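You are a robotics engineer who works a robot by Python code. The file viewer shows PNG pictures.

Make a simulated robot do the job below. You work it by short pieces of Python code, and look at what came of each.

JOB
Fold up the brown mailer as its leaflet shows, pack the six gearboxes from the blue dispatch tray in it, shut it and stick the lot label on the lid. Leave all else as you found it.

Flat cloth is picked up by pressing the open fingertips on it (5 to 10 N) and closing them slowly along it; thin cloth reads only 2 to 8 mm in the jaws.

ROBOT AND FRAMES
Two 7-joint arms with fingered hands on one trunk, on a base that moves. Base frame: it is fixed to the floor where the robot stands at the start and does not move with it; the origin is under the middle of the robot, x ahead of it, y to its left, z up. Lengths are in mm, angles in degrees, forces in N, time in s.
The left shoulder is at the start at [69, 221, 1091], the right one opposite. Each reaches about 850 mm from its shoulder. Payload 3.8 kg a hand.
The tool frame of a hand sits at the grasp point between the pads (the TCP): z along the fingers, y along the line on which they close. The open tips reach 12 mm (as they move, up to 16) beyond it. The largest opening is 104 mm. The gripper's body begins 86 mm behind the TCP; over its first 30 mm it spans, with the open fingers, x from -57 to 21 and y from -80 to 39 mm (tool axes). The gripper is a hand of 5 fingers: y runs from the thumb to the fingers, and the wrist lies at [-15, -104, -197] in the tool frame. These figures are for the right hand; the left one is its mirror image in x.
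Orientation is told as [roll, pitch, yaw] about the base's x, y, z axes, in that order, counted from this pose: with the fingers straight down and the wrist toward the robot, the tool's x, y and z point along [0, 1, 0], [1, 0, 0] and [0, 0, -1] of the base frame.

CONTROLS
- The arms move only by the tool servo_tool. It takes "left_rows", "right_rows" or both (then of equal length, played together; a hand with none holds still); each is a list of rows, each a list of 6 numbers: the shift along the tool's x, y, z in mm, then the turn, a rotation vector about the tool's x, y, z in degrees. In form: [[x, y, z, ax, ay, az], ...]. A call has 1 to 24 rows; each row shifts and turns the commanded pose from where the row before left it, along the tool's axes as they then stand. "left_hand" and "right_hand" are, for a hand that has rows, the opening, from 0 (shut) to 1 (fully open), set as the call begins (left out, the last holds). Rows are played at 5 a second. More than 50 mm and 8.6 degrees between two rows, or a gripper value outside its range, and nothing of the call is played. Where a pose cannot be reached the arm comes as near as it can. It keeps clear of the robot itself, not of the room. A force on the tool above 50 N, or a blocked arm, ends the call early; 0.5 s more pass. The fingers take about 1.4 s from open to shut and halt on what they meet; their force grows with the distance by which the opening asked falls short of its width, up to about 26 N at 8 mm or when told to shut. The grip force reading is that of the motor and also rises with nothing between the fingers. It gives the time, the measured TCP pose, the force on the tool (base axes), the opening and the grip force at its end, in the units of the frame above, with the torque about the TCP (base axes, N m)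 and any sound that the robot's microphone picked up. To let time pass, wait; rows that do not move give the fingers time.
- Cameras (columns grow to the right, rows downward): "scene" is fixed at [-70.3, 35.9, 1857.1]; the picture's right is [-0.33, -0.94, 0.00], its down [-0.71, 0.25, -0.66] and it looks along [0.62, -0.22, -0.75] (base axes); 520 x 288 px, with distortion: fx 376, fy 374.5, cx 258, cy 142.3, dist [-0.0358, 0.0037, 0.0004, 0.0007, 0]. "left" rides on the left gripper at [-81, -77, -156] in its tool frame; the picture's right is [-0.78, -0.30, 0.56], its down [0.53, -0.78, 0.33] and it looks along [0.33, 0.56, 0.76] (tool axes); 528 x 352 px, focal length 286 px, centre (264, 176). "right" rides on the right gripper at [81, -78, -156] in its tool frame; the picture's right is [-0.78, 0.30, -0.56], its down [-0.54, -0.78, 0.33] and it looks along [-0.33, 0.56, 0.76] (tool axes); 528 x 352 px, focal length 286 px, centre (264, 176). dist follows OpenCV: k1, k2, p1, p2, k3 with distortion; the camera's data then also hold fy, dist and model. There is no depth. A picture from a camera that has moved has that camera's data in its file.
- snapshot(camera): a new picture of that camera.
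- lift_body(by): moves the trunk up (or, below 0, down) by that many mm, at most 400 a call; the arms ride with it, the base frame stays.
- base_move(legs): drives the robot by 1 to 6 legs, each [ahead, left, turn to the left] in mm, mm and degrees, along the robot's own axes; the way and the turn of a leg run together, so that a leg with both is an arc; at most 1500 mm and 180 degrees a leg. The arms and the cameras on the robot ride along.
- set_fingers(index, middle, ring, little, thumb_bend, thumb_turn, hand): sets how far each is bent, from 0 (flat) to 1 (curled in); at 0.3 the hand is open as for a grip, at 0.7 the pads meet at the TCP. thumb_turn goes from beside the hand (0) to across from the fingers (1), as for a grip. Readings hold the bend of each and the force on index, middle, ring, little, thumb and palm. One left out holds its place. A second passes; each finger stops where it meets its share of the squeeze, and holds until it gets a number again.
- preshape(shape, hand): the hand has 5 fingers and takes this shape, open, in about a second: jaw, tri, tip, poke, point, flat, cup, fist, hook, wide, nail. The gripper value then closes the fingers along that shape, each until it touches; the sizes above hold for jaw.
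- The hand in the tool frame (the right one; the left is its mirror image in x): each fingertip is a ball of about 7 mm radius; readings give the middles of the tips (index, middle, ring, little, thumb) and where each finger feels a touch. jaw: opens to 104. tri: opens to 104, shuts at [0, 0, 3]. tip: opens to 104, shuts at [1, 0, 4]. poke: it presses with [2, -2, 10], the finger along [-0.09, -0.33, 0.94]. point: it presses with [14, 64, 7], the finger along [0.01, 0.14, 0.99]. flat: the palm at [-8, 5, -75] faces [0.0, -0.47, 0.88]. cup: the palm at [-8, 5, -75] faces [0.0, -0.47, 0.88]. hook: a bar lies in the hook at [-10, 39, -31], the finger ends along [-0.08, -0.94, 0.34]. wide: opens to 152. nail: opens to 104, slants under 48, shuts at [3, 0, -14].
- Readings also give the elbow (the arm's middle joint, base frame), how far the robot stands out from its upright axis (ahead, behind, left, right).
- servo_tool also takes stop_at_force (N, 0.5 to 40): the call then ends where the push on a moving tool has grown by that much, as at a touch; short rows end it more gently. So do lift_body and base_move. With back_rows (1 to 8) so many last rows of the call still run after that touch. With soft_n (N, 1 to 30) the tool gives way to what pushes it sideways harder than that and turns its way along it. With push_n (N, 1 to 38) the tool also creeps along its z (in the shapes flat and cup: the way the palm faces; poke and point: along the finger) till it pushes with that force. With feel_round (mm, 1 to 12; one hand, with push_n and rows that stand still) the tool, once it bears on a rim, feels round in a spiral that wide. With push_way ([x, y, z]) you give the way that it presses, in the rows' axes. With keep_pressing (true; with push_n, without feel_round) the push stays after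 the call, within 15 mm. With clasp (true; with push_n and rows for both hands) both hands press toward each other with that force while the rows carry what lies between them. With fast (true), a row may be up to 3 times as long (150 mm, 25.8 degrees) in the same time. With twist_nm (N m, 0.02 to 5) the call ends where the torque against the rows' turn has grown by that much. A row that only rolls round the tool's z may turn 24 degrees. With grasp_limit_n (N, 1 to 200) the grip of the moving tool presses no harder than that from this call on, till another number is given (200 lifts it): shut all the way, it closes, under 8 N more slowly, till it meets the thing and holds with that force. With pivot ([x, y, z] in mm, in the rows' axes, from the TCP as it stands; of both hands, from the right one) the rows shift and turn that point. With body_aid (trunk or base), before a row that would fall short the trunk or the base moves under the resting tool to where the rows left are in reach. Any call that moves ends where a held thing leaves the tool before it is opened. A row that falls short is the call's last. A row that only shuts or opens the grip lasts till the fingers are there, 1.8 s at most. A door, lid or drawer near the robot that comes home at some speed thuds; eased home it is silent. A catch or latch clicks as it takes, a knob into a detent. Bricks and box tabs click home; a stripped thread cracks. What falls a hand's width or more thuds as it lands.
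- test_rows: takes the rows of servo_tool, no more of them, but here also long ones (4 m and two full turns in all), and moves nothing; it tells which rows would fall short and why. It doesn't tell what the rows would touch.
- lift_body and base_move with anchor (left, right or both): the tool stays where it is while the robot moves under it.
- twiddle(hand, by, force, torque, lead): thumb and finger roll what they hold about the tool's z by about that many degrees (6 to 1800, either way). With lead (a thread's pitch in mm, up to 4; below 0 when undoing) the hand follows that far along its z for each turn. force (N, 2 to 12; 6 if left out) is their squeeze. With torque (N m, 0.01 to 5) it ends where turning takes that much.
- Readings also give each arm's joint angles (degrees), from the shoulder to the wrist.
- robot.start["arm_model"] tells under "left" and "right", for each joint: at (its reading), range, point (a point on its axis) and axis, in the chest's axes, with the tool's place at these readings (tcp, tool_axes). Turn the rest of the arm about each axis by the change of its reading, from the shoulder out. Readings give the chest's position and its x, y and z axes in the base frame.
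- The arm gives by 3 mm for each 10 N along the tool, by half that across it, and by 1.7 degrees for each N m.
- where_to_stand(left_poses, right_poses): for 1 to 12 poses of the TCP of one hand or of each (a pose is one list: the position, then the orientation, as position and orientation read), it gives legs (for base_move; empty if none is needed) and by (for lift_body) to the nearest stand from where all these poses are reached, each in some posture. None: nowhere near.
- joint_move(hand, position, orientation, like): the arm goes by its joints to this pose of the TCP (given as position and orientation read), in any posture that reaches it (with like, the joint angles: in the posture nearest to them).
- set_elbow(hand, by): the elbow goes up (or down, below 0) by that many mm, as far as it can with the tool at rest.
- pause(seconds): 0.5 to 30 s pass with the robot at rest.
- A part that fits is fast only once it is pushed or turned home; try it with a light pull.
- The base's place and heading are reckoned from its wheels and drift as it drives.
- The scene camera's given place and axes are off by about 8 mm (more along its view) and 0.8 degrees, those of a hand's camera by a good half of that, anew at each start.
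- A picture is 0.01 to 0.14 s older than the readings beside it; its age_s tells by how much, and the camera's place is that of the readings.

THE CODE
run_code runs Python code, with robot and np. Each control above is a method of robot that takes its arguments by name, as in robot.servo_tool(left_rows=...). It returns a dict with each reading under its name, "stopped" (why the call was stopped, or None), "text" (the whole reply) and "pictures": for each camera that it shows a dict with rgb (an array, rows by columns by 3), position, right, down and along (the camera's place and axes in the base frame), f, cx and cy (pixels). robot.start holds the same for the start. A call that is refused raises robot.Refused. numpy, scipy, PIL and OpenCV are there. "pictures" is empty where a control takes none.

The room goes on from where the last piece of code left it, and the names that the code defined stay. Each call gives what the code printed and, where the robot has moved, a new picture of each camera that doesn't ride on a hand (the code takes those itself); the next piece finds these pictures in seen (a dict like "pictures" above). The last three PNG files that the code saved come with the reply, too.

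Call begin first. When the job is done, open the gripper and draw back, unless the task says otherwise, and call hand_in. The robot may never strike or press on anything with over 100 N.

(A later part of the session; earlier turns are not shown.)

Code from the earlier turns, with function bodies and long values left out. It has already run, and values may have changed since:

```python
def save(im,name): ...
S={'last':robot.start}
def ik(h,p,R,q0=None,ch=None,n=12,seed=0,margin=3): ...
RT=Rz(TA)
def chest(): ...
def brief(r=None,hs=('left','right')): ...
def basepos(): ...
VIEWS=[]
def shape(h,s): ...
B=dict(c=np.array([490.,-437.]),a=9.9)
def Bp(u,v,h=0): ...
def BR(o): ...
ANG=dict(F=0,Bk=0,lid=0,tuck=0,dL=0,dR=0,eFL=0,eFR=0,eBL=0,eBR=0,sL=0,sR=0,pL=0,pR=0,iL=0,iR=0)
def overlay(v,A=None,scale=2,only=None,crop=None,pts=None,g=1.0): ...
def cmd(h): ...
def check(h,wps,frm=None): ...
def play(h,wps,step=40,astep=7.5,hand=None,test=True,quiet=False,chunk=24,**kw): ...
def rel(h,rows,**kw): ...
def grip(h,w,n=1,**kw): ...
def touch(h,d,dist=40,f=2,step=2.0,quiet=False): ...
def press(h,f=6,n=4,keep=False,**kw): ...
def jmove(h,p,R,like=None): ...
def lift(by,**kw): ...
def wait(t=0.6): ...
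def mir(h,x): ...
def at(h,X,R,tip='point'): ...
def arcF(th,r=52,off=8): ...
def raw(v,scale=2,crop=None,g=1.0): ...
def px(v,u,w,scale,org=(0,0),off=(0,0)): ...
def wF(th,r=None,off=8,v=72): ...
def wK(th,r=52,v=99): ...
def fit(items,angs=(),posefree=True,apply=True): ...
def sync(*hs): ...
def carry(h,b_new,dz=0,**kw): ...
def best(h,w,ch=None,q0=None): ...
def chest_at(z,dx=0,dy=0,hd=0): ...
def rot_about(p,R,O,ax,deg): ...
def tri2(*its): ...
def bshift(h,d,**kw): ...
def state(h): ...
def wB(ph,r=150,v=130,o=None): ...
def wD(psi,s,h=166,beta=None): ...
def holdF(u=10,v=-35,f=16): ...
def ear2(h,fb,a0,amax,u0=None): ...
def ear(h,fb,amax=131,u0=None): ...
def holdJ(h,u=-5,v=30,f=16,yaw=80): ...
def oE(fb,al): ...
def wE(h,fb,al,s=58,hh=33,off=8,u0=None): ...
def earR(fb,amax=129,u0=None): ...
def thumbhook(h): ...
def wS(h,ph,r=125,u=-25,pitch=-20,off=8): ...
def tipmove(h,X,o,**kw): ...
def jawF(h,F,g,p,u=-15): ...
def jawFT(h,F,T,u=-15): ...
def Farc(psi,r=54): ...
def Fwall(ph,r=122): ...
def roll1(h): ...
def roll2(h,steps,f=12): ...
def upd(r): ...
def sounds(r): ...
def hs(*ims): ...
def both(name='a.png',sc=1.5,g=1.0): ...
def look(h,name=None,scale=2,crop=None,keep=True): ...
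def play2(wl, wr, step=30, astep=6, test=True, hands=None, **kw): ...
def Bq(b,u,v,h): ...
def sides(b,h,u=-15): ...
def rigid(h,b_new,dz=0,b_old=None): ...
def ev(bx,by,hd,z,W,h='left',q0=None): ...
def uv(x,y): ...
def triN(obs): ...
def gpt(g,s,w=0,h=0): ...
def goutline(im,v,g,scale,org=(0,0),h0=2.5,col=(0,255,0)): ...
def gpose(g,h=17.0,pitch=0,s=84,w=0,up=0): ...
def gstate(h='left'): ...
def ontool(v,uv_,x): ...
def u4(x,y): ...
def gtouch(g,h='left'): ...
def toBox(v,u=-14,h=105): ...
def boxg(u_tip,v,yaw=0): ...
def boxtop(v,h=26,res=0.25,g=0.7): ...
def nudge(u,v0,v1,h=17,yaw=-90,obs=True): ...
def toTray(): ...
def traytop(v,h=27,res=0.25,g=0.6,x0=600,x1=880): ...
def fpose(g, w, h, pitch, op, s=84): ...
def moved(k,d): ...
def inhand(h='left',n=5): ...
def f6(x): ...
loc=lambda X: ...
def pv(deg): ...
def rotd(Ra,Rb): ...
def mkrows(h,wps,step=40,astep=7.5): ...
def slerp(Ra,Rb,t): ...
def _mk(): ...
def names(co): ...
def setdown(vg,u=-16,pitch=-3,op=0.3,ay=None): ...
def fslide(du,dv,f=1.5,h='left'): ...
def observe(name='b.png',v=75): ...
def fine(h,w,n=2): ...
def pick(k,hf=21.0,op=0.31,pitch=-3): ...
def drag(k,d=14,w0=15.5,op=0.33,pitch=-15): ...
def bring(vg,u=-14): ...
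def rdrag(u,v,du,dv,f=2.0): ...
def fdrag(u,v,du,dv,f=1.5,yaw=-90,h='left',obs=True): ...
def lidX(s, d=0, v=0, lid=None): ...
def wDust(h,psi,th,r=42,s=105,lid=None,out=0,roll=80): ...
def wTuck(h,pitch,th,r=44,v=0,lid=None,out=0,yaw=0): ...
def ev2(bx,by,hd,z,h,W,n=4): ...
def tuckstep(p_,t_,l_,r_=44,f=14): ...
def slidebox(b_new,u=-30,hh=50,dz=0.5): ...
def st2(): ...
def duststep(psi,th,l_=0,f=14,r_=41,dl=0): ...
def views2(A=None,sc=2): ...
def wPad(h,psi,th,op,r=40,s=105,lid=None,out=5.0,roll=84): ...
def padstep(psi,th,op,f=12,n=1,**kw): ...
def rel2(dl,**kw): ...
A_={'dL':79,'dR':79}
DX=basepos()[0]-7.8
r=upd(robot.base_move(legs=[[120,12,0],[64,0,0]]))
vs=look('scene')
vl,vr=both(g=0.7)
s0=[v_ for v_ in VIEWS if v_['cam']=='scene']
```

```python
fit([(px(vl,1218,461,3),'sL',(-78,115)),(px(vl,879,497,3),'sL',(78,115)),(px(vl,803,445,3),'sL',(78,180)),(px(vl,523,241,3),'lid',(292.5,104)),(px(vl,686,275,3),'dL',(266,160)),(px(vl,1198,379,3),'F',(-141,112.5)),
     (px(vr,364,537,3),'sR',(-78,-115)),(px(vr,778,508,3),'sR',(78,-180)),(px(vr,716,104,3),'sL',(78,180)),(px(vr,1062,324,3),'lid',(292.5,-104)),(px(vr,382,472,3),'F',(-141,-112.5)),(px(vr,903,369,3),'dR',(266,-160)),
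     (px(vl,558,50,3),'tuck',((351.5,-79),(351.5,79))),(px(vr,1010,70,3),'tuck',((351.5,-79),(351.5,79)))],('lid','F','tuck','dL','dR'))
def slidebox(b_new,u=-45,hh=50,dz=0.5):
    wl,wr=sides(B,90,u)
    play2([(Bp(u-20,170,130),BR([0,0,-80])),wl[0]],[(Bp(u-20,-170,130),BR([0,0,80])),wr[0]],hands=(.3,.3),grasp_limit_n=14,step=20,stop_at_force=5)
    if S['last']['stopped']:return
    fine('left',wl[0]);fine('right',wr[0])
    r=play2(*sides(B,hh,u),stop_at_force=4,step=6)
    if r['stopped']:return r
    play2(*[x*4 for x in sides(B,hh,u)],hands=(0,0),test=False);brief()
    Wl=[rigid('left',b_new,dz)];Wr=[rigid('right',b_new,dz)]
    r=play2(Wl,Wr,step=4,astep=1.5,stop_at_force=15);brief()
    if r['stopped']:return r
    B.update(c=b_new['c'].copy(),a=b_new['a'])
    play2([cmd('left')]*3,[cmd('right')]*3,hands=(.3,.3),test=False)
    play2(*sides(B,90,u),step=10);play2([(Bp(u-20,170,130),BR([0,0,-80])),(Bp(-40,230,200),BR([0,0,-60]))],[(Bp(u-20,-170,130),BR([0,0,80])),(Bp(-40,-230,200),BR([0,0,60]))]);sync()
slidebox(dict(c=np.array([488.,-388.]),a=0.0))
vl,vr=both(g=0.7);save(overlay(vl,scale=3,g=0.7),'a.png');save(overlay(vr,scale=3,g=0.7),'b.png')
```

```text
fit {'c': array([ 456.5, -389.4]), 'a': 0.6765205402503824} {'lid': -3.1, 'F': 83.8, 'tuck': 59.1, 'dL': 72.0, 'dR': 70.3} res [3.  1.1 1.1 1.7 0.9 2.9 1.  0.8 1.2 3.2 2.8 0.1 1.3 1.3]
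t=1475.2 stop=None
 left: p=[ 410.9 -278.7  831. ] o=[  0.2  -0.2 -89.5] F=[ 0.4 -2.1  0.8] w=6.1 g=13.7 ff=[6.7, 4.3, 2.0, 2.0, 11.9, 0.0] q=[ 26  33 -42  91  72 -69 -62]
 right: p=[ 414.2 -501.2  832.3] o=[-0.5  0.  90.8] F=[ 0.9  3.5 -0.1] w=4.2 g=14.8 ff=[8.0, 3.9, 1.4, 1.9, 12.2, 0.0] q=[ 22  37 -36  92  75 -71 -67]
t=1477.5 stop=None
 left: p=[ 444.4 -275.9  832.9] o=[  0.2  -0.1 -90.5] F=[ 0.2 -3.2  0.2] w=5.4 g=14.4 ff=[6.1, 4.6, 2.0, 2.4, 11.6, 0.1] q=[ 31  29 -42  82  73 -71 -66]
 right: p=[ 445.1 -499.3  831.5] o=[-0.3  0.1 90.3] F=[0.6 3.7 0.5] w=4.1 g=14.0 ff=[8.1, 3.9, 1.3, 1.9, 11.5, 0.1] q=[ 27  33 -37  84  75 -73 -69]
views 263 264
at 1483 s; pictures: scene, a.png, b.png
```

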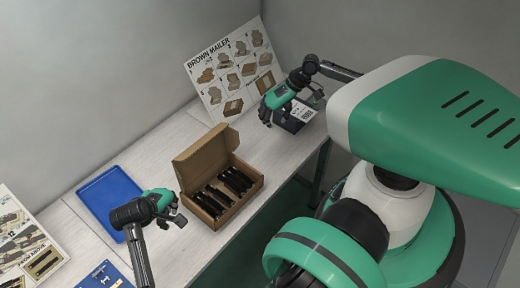

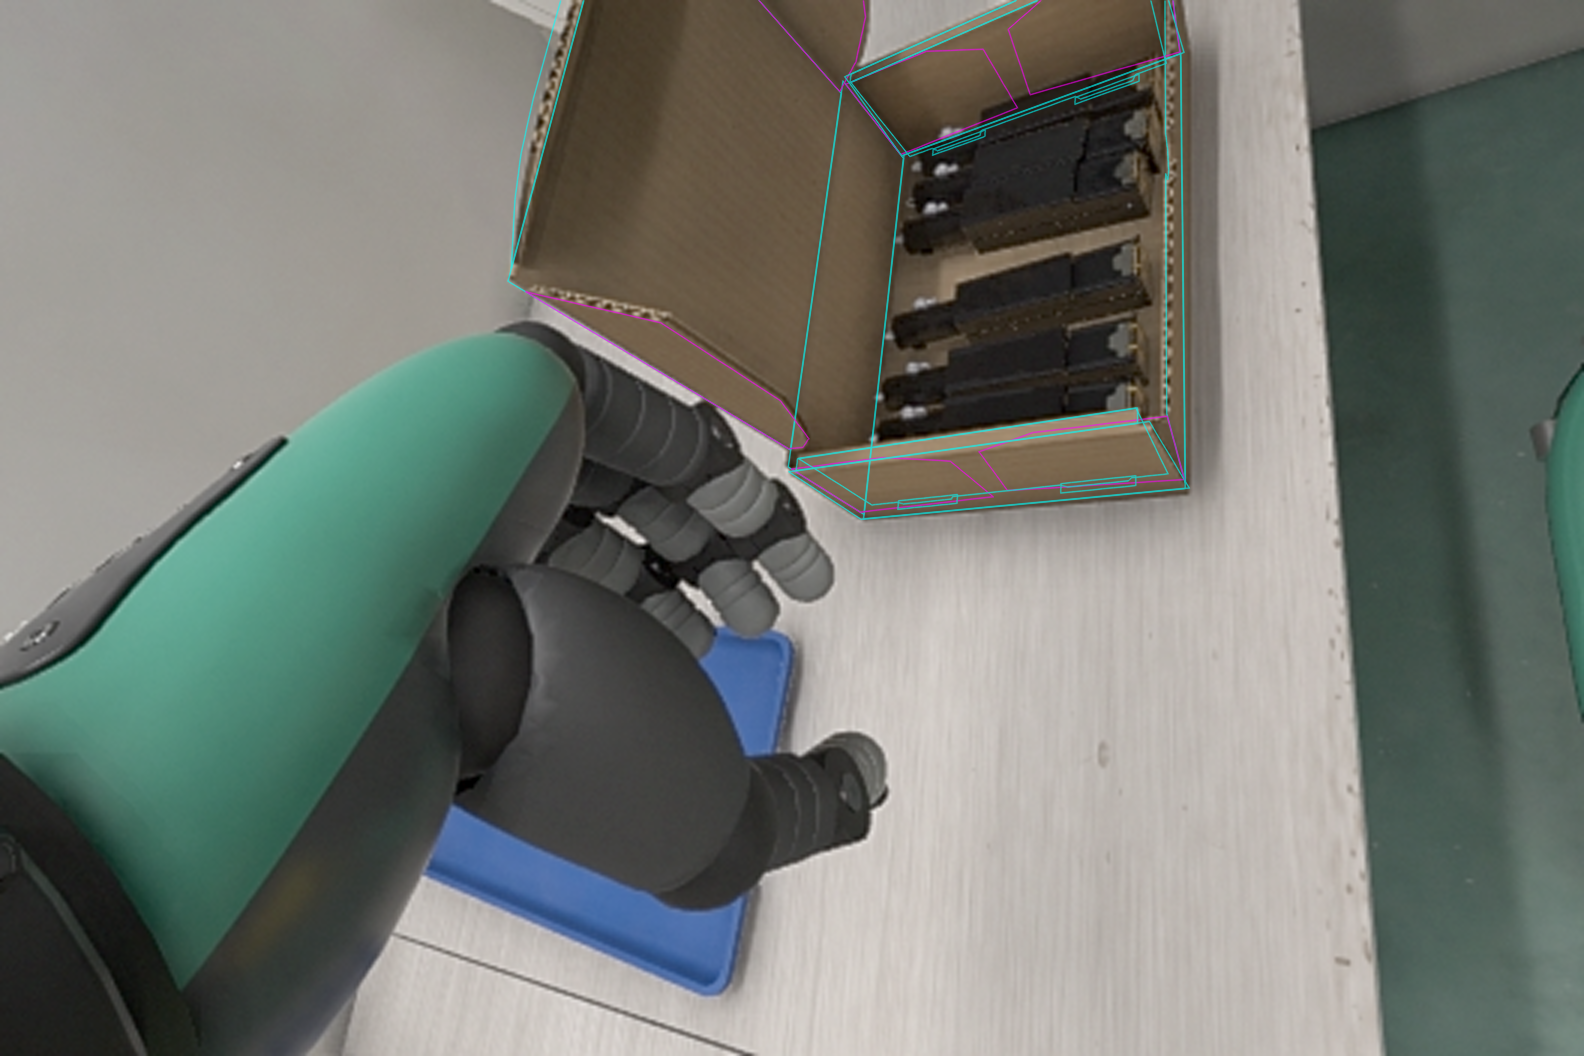

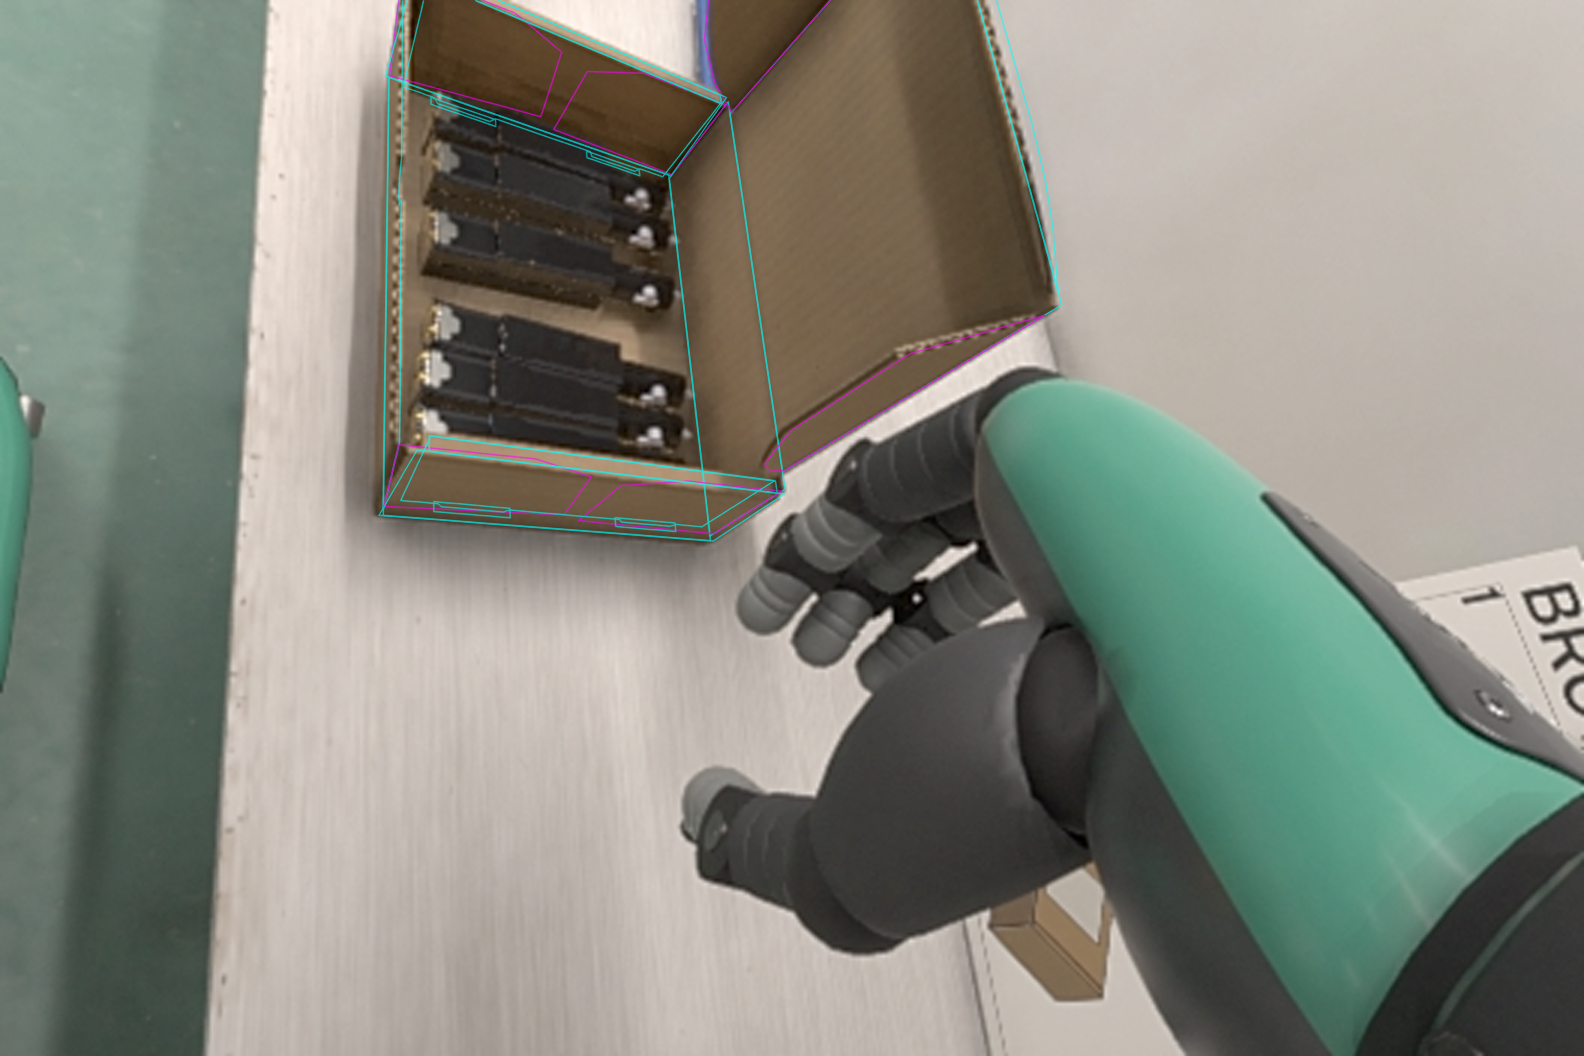

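```python
LID0=ANG['lid']
for h in ('left','right'):shape(h,'point')
sync()
def wPt(h,vf,d=38,s=95,lid=None,pitch=-45,yaw=75):
    sg=1 if h=='left' else -1
    return at(h,Bp(*lidX(s,d,sg*vf,lid)),BR([0,pitch,-yaw*sg]),'point')
def vf(th,d=38):t=np.radians(th);return 104+(d*np.cos(t)+6.3)/np.sin(t)
for h in ('left','right'):print(check(h,[wPt(h,175),wPt(h,88)])[0],ev2(*basepos()[:3],chest()[0][2],h,[wPt(h,175),wPt(h,88)]) if False else '')
r=play2([wPt('left',185)],[wPt('right',185)],step=15,astep=5,stop_at_force=5)
r=play2([wPt('left',140)],[wPt('right',140)],step=10,stop_at_force=4)
for h in ('left','right'):fine(h,wPt(h,140))
brief()
for th in (90,110,121):
    r=play2([wPt('left',vf(th))],[wPt('right',vf(th))],step=3,test=False,stop_at_force=8);print(th);st2()
    if r['stopped']:break
vl,vr,vs=views2({'dL':th,'dR':th})
```

```text
True 
True 
t=1498.9 stop=None
 left: p=[ 538.7 -202.2  899.9] o=[ -0.3 -45.2 -75. ] F=[ 0.6 -0.1 -0.1] w=0.0 g=0.1 ff=[0.0, 0.0, 0.1, 0.1, 0.0, 0.1] q=[  34   22  -13   46  110  -81 -102]
 right: p=[ 538.9 -573.6  898.7] o=[ -0.4 -44.9  75.2] F=[-0.1  0.1 -0.5] w=96.0 g=0.1 ff=[0.1, 0.1, 0.1, 0.0, 0.1, 0.0] q=[  33   25   -9   44  110  -85 -104]
90
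   l  F [-0.1  1.5 -0.8] ff [1.0, 0.0, 0.0, 0.0, 0.1, 0.0] touch [[45.0, 101.0, 163.0], None, None, None, None] tips [[48.0, 110.0, 163.0], [48.0, 202.0, 154.0], [33.0, 148.0, 160.0]]
   r  F [ 0.1 -1.9  0. ] ff [1.3, 0.1, 0.0, 0.0, 0.0, 0.0] touch [[45.0, -102.0, 164.0], None, None, None, None] tips [[48.0, -110.0, 163.0], [46.0, -203.0, 156.0], [34.0, -149.0, 160.0]]
110
   l  F [-0.1  3.6 -0.1] ff [2.5, 0.0, 0.0, 0.1, 0.0, 0.0] touch [[56.0, 91.0, 164.0], None, None, None, None] tips [[49.0, 98.0, 163.0], [49.0, 190.0, 154.0], [35.0, 137.0, 159.0]]
   r  F [-0.6 -4.1 -0.1] ff [2.6, 0.0, 0.0, 0.1, 0.1, 0.0] touch [[52.0, -89.0, 163.0], None, None, None, None] tips [[48.0, -96.0, 161.0], [45.0, -189.0, 155.0], [33.0, -135.0, 159.0]]
121
   l  F [-0.7  1.3  0. ] ff [1.8, 0.0, 0.0, 0.1, 0.0, 0.0] touch [[54.0, 80.0, 166.0], None, None, None, None] tips [[48.0, 89.0, 165.0], [48.0, 181.0, 155.0], [34.0, 128.0, 160.0]]
   r  F [-1.3 -1.5 -0.2] ff [1.8, 0.0, 0.0, 0.0, 0.0, 0.0] touch [[52.0, -80.0, 166.0], None, None, None, None] tips [[46.0, -88.0, 166.0], [45.0, -181.0, 156.0], [33.0, -127.0, 160.0]]
at 1504 s; pictures: scene, a.png, b.png
```

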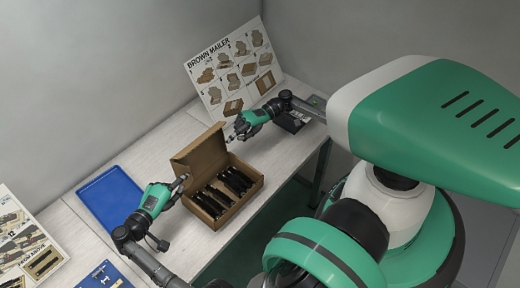

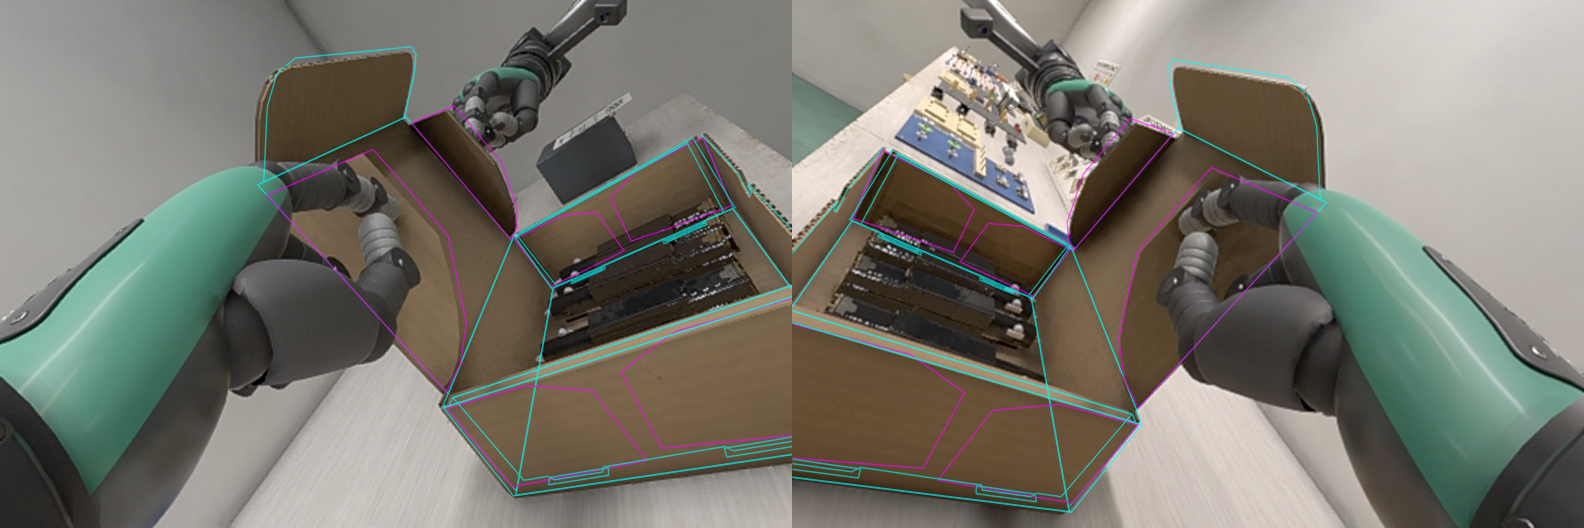

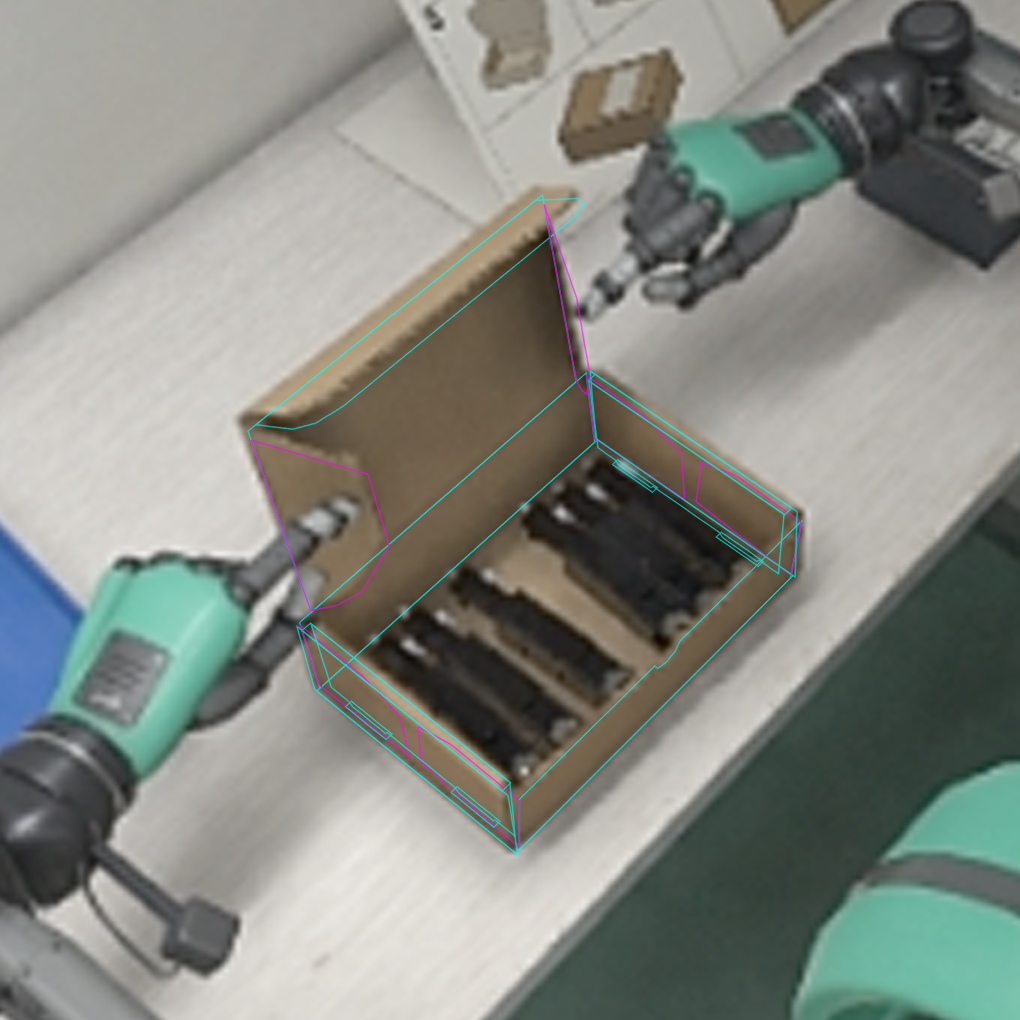

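```python
r=play2([wPt('left',140)],[wPt('right',140)],step=5,test=False)
r=play2([wPt('left',185,d=70,s=115)],[wPt('right',185,d=70,s=115)],step=15)
r=play2([(Bp(-40,230,200),BR([0,0,-60]))],[(Bp(-40,-230,200),BR([0,0,60]))],step=20,astep=5);sync()
for h in ('left','right'):shape(h,'jaw')
play2([cmd('left')]*6,[cmd('right')]*6,hands=(0,0),test=False);sync()
ANG.update(dL=85,dR=85)
vl,vr=both(g=0.7);save(overlay(vl,scale=3,g=0.7),'a.png');save(overlay(vr,scale=3,g=0.7),'b.png')
```

```text
views 268 269
at 1519 s; pictures: scene, a.png, b.png
```

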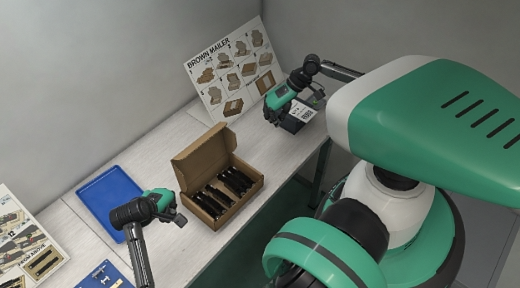

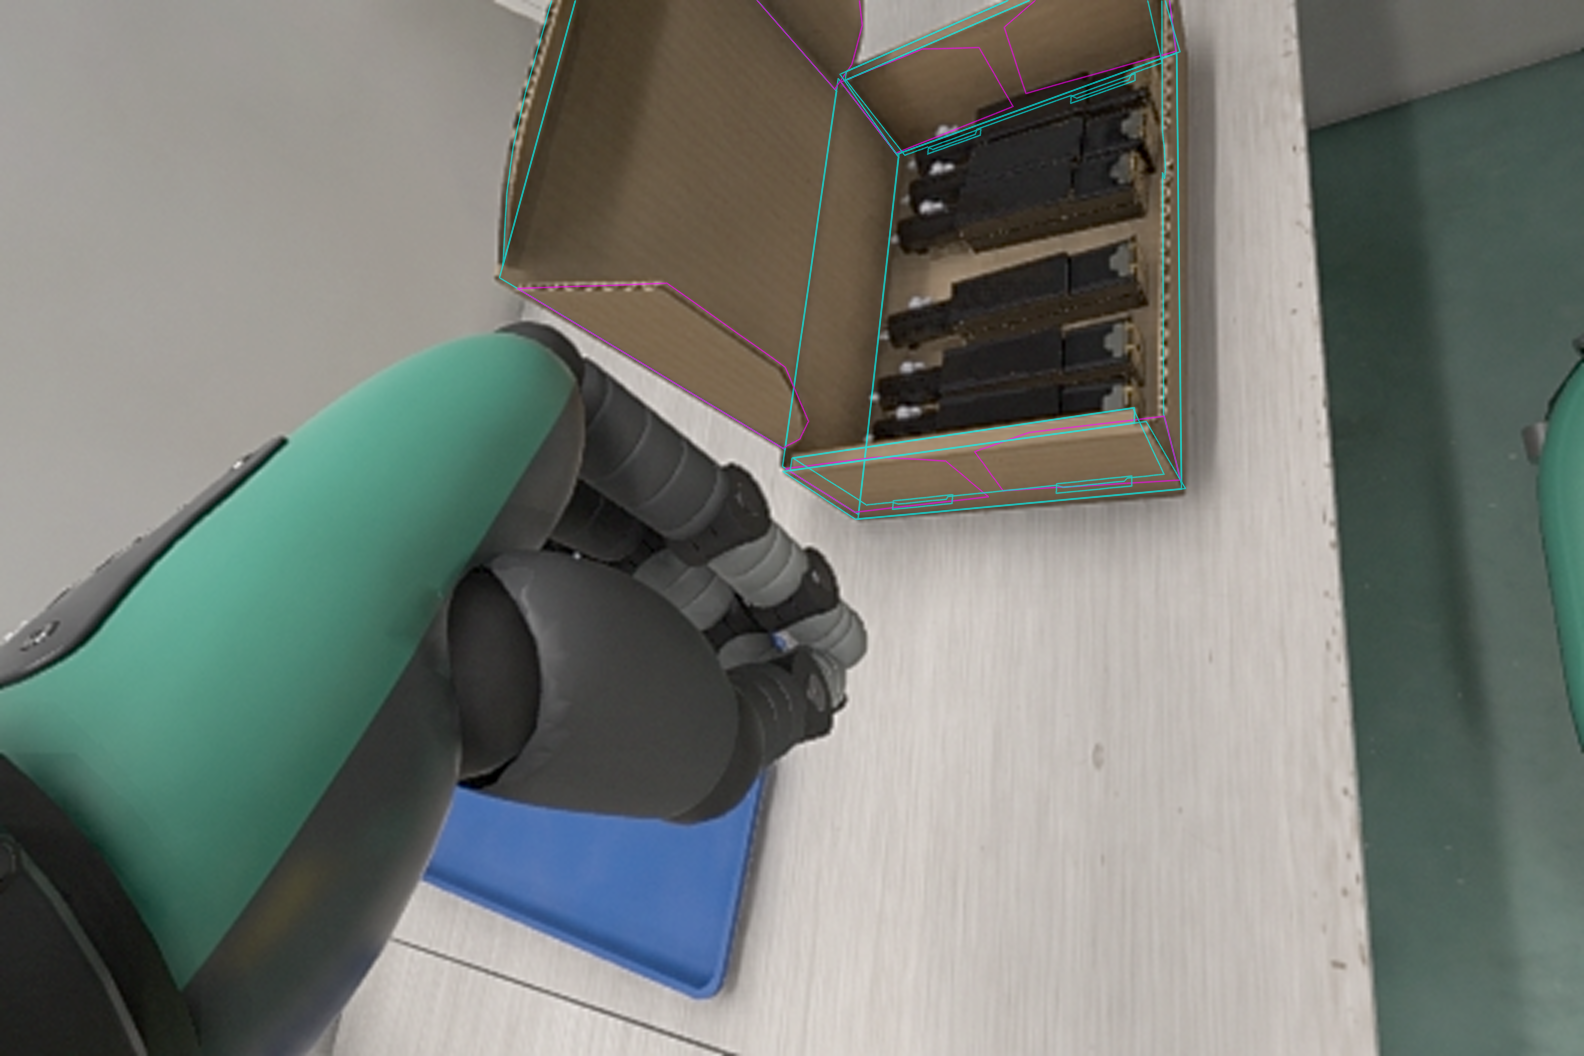

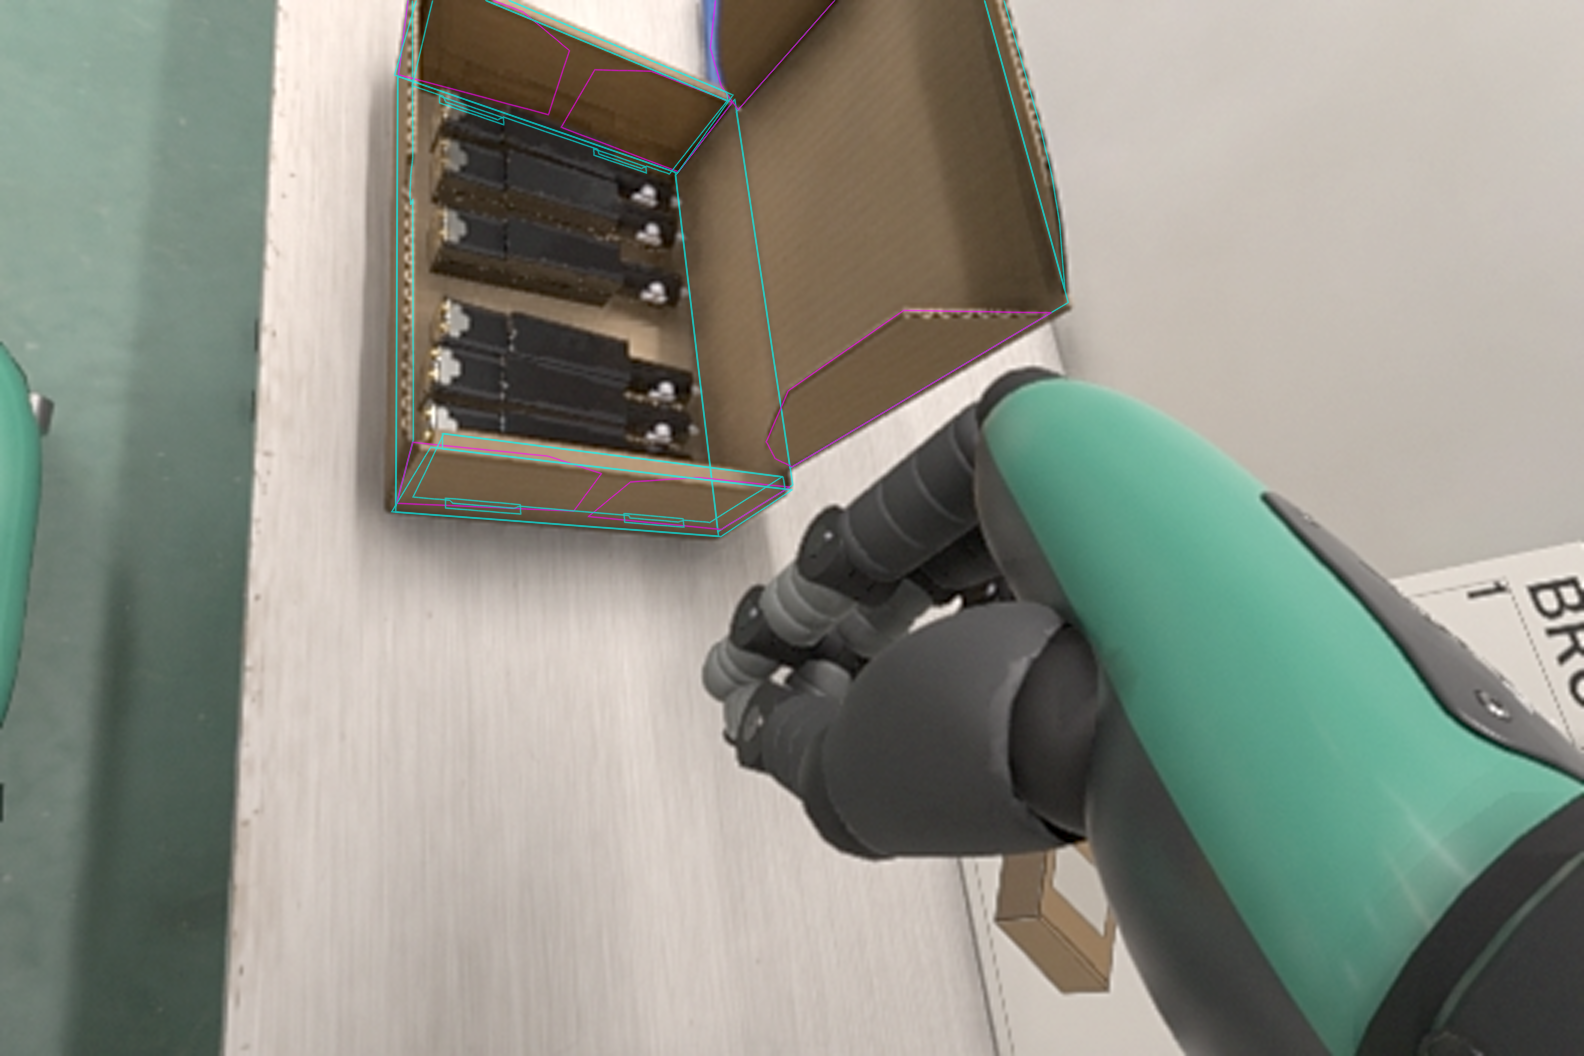

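```python
def e_(a):return np.array([np.cos(np.radians(a)),np.sin(np.radians(a))])
HN=np.array([78.8,65.8]);LL=151.0
def wLid(al,op=1.0,pitch=0,s=122,v=0,off=6.0):
    F=HN+s*e_(al)+off*e_(al-90)
    return at('left',Bp(F[0],v,F[1]),BR([0,pitch,0]),[0,7+52*op,3.7])
def wTk(al,th,r=35,s=115,v=0,off=6.0,offT=6.0):
    F=HN+s*e_(al)+off*e_(al-90);T=HN+LL*e_(al)+r*e_(al+th)+offT*e_(al+th-90);d=F-T
    op=float(np.clip((np.linalg.norm(d)/2-7.5)/52,0,1));p=-np.degrees(np.arctan2(d[1],d[0]))
    return at('left',Bp(F[0],v,F[1]),BR([0,p,0]),[0,7+52*op,3.7]),op,p
def tuckTip(al,th):return HN+LL*e_(al)+59.5*e_(al+th)
for al,th in ((148,60),(148,80),(150,98),(156,98),(162,97),(166,95)):print(al,th,np.round(wTk(al,th)[1:],2),tuckTip(al,th).round(1))
bp=basepos();WA=[(Bp(60,-200,150),BR([0,0,80])),(Bp(125,-100,110),BR([0,0,90])),(Bp(97,0,35),BR([0,0,90]))]
WB=[wLid(75,pitch=-10),wLid(85,pitch=-10),wLid(120),wLid(148),wTk(150,98)[0],wTk(165,96)[0],wLid(182,op=.6,pitch=0)]
for dx,z in ((0,1282),(50,1282),(80,1282),(50,1240)):
    print(dx,z,'A',ev2(bp[0]+dx,bp[1],bp[2],z,'right',WA),'B',ev2(bp[0]+dx,bp[1],bp[2],z,'left',WB))
```

```text
148 60 [0.5 2.4] [-101.8  117.9]
148 80 [ 0.5 -7.4] [-89.1 101.6]
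150 98 [  0.4 -18.2] [-74.3  86.1]
156 98 [  0.4 -24.2] [-75.5  70. ]
162 97 [  0.4 -29.7] [-76.2  54.1]
166 95 [  0.4 -32.8] [-77.   43.6]
0 1282 A [51, None, None] B [39, 35, 25, 27, 36, 41, 33]
50 1282 A [48, 49, 38] B [32, 33, 26, 24, 29, 36, 31]
80 1282 A [50, 56, 45] B [32, 29, 22, 20, 25, 33, 29]
50 1240 A [46, 44, 45] B [25, 25, 24, 19, 22, 27, 24]
at 1519 s; pictures: none, as the robot has not moved
```

```python
play2([(Bp(-100,240,200),BR([0,0,-60]))],[(Bp(-100,-240,200),BR([0,0,60]))])
r=upd(robot.base_move(legs=[[55,0,0]]));print(r['stopped']);sync();print(basepos())
vl,vr=both(g=0.7);save(overlay(vl,scale=3,g=0.7),'a.png');save(overlay(vr,scale=3,g=0.7),'b.png')
```

```text
None
[  64.9 -367.6    0.7]
views 270 271
at 1522 s; pictures: scene, a.png, b.png
```

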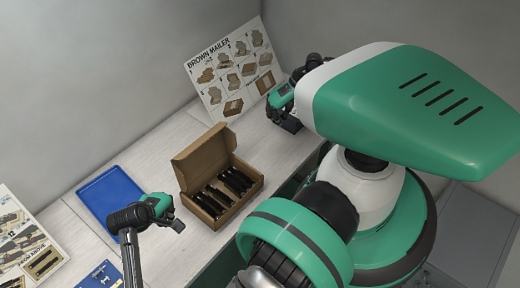

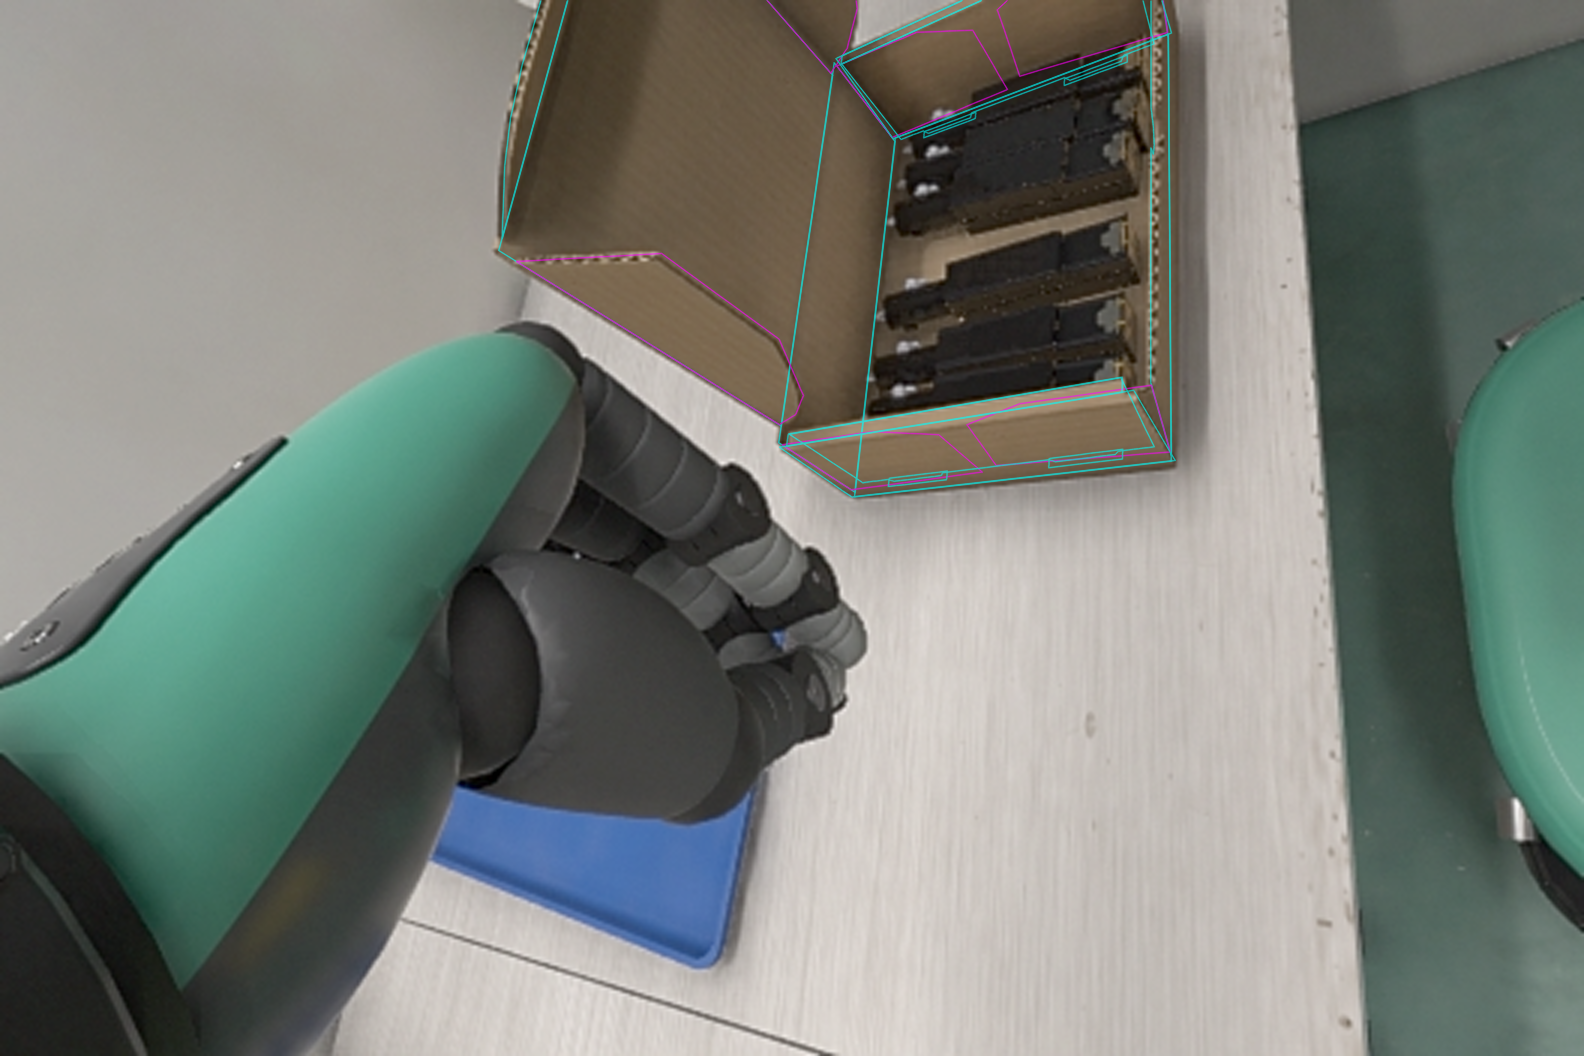

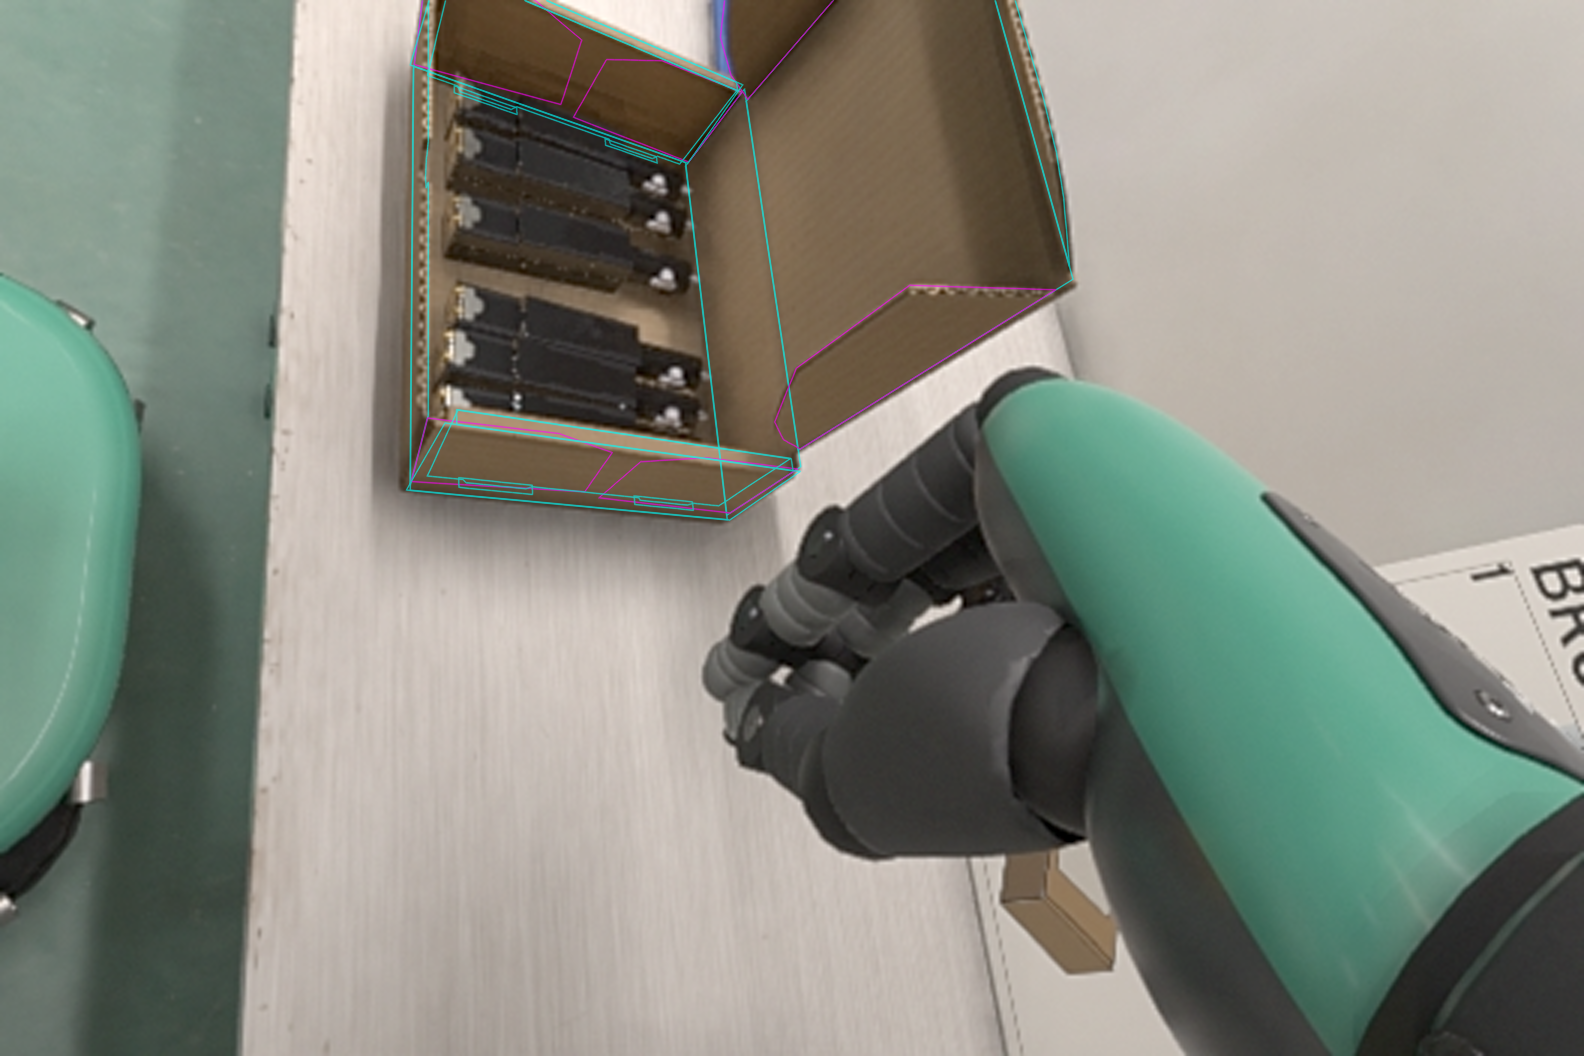

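```python
B['c']=B['c']+[-1.2,0]
w=wLid(79,s=135,pitch=-5);up=(w[0]+[0,0,85],w[1])
r=play('left',[(Bp(-40,200,290),BR([0,0,-35])),(up[0]+[-10,60,0],up[1]),up],quiet=True,hand=1.0,grasp_limit_n=200,step=25);fine('left',up)
r=play('left',[w],quiet=True,step=8,stop_at_force=3);state('left')
if not r['stopped']:
    for al,s_ in ((92,134),(102,132),(112,129),(122,126)):
        r=play('left',[wLid(al,s=s_,pitch=-3)],quiet=True,step=5,stop_at_force=7);print(al,end='');state('left')
        if r['stopped']:break
vl=look('left');vr=look('right');A_={'lid':al-88}
save(overlay(vl,A_,scale=2,g=0.7),'a.png');save(overlay(vr,A_,scale=3,g=0.7),'b.png')
```

```text
F [-0.2  0.   0.3] ff [0.4, 0.0, 0.0, 0.0, 0.0, 0.0] touch [[92.0, -7.0, 214.0], None, None, None, None] tips [[108.0, -5.0, 198.0], [110.0, 11.0, 198.0], [-7.0, 0.0, 189.0]]
92  F [ 0.8  0.4 -0.1] ff [0.6, 0.0, 0.1, 0.1, 0.0, 0.0] touch [[64.0, -9.0, 215.0], None, None, None, None] tips [[79.0, -8.0, 200.0], [78.0, 10.0, 200.0], [-40.0, -1.0, 196.0]]
102  F [ 0.7 -0.3  1.1] ff [1.4, 0.0, 0.1, 0.0, 0.1, 0.1] touch [[41.0, -6.0, 212.0], None, None, None, None] tips [[55.0, -5.0, 198.0], [55.0, 12.0, 198.0], [-63.0, 1.0, 193.0]]
112  F [1.6 0.9 1. ] ff [1.3, 0.4, 0.1, 0.1, 0.1, 0.0] touch [[22.0, -5.0, 204.0], [30.0, 12.0, 186.0], None, None, None] tips [[35.0, -4.0, 189.0], [34.0, 12.0, 188.0], [-84.0, 2.0, 183.0]]
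122  F [ 1.7 -0.8  1.6] ff [1.1, 1.0, 0.1, 0.0, 0.0, 0.0] touch [[11.0, -6.0, 174.0], [11.0, 11.0, 172.0], None, None, None] tips [[16.0, -6.0, 176.0], [17.0, 11.0, 175.0], [-102.0, 1.0, 171.0]]
at 1541 s; pictures: scene, a.png, b.png
```

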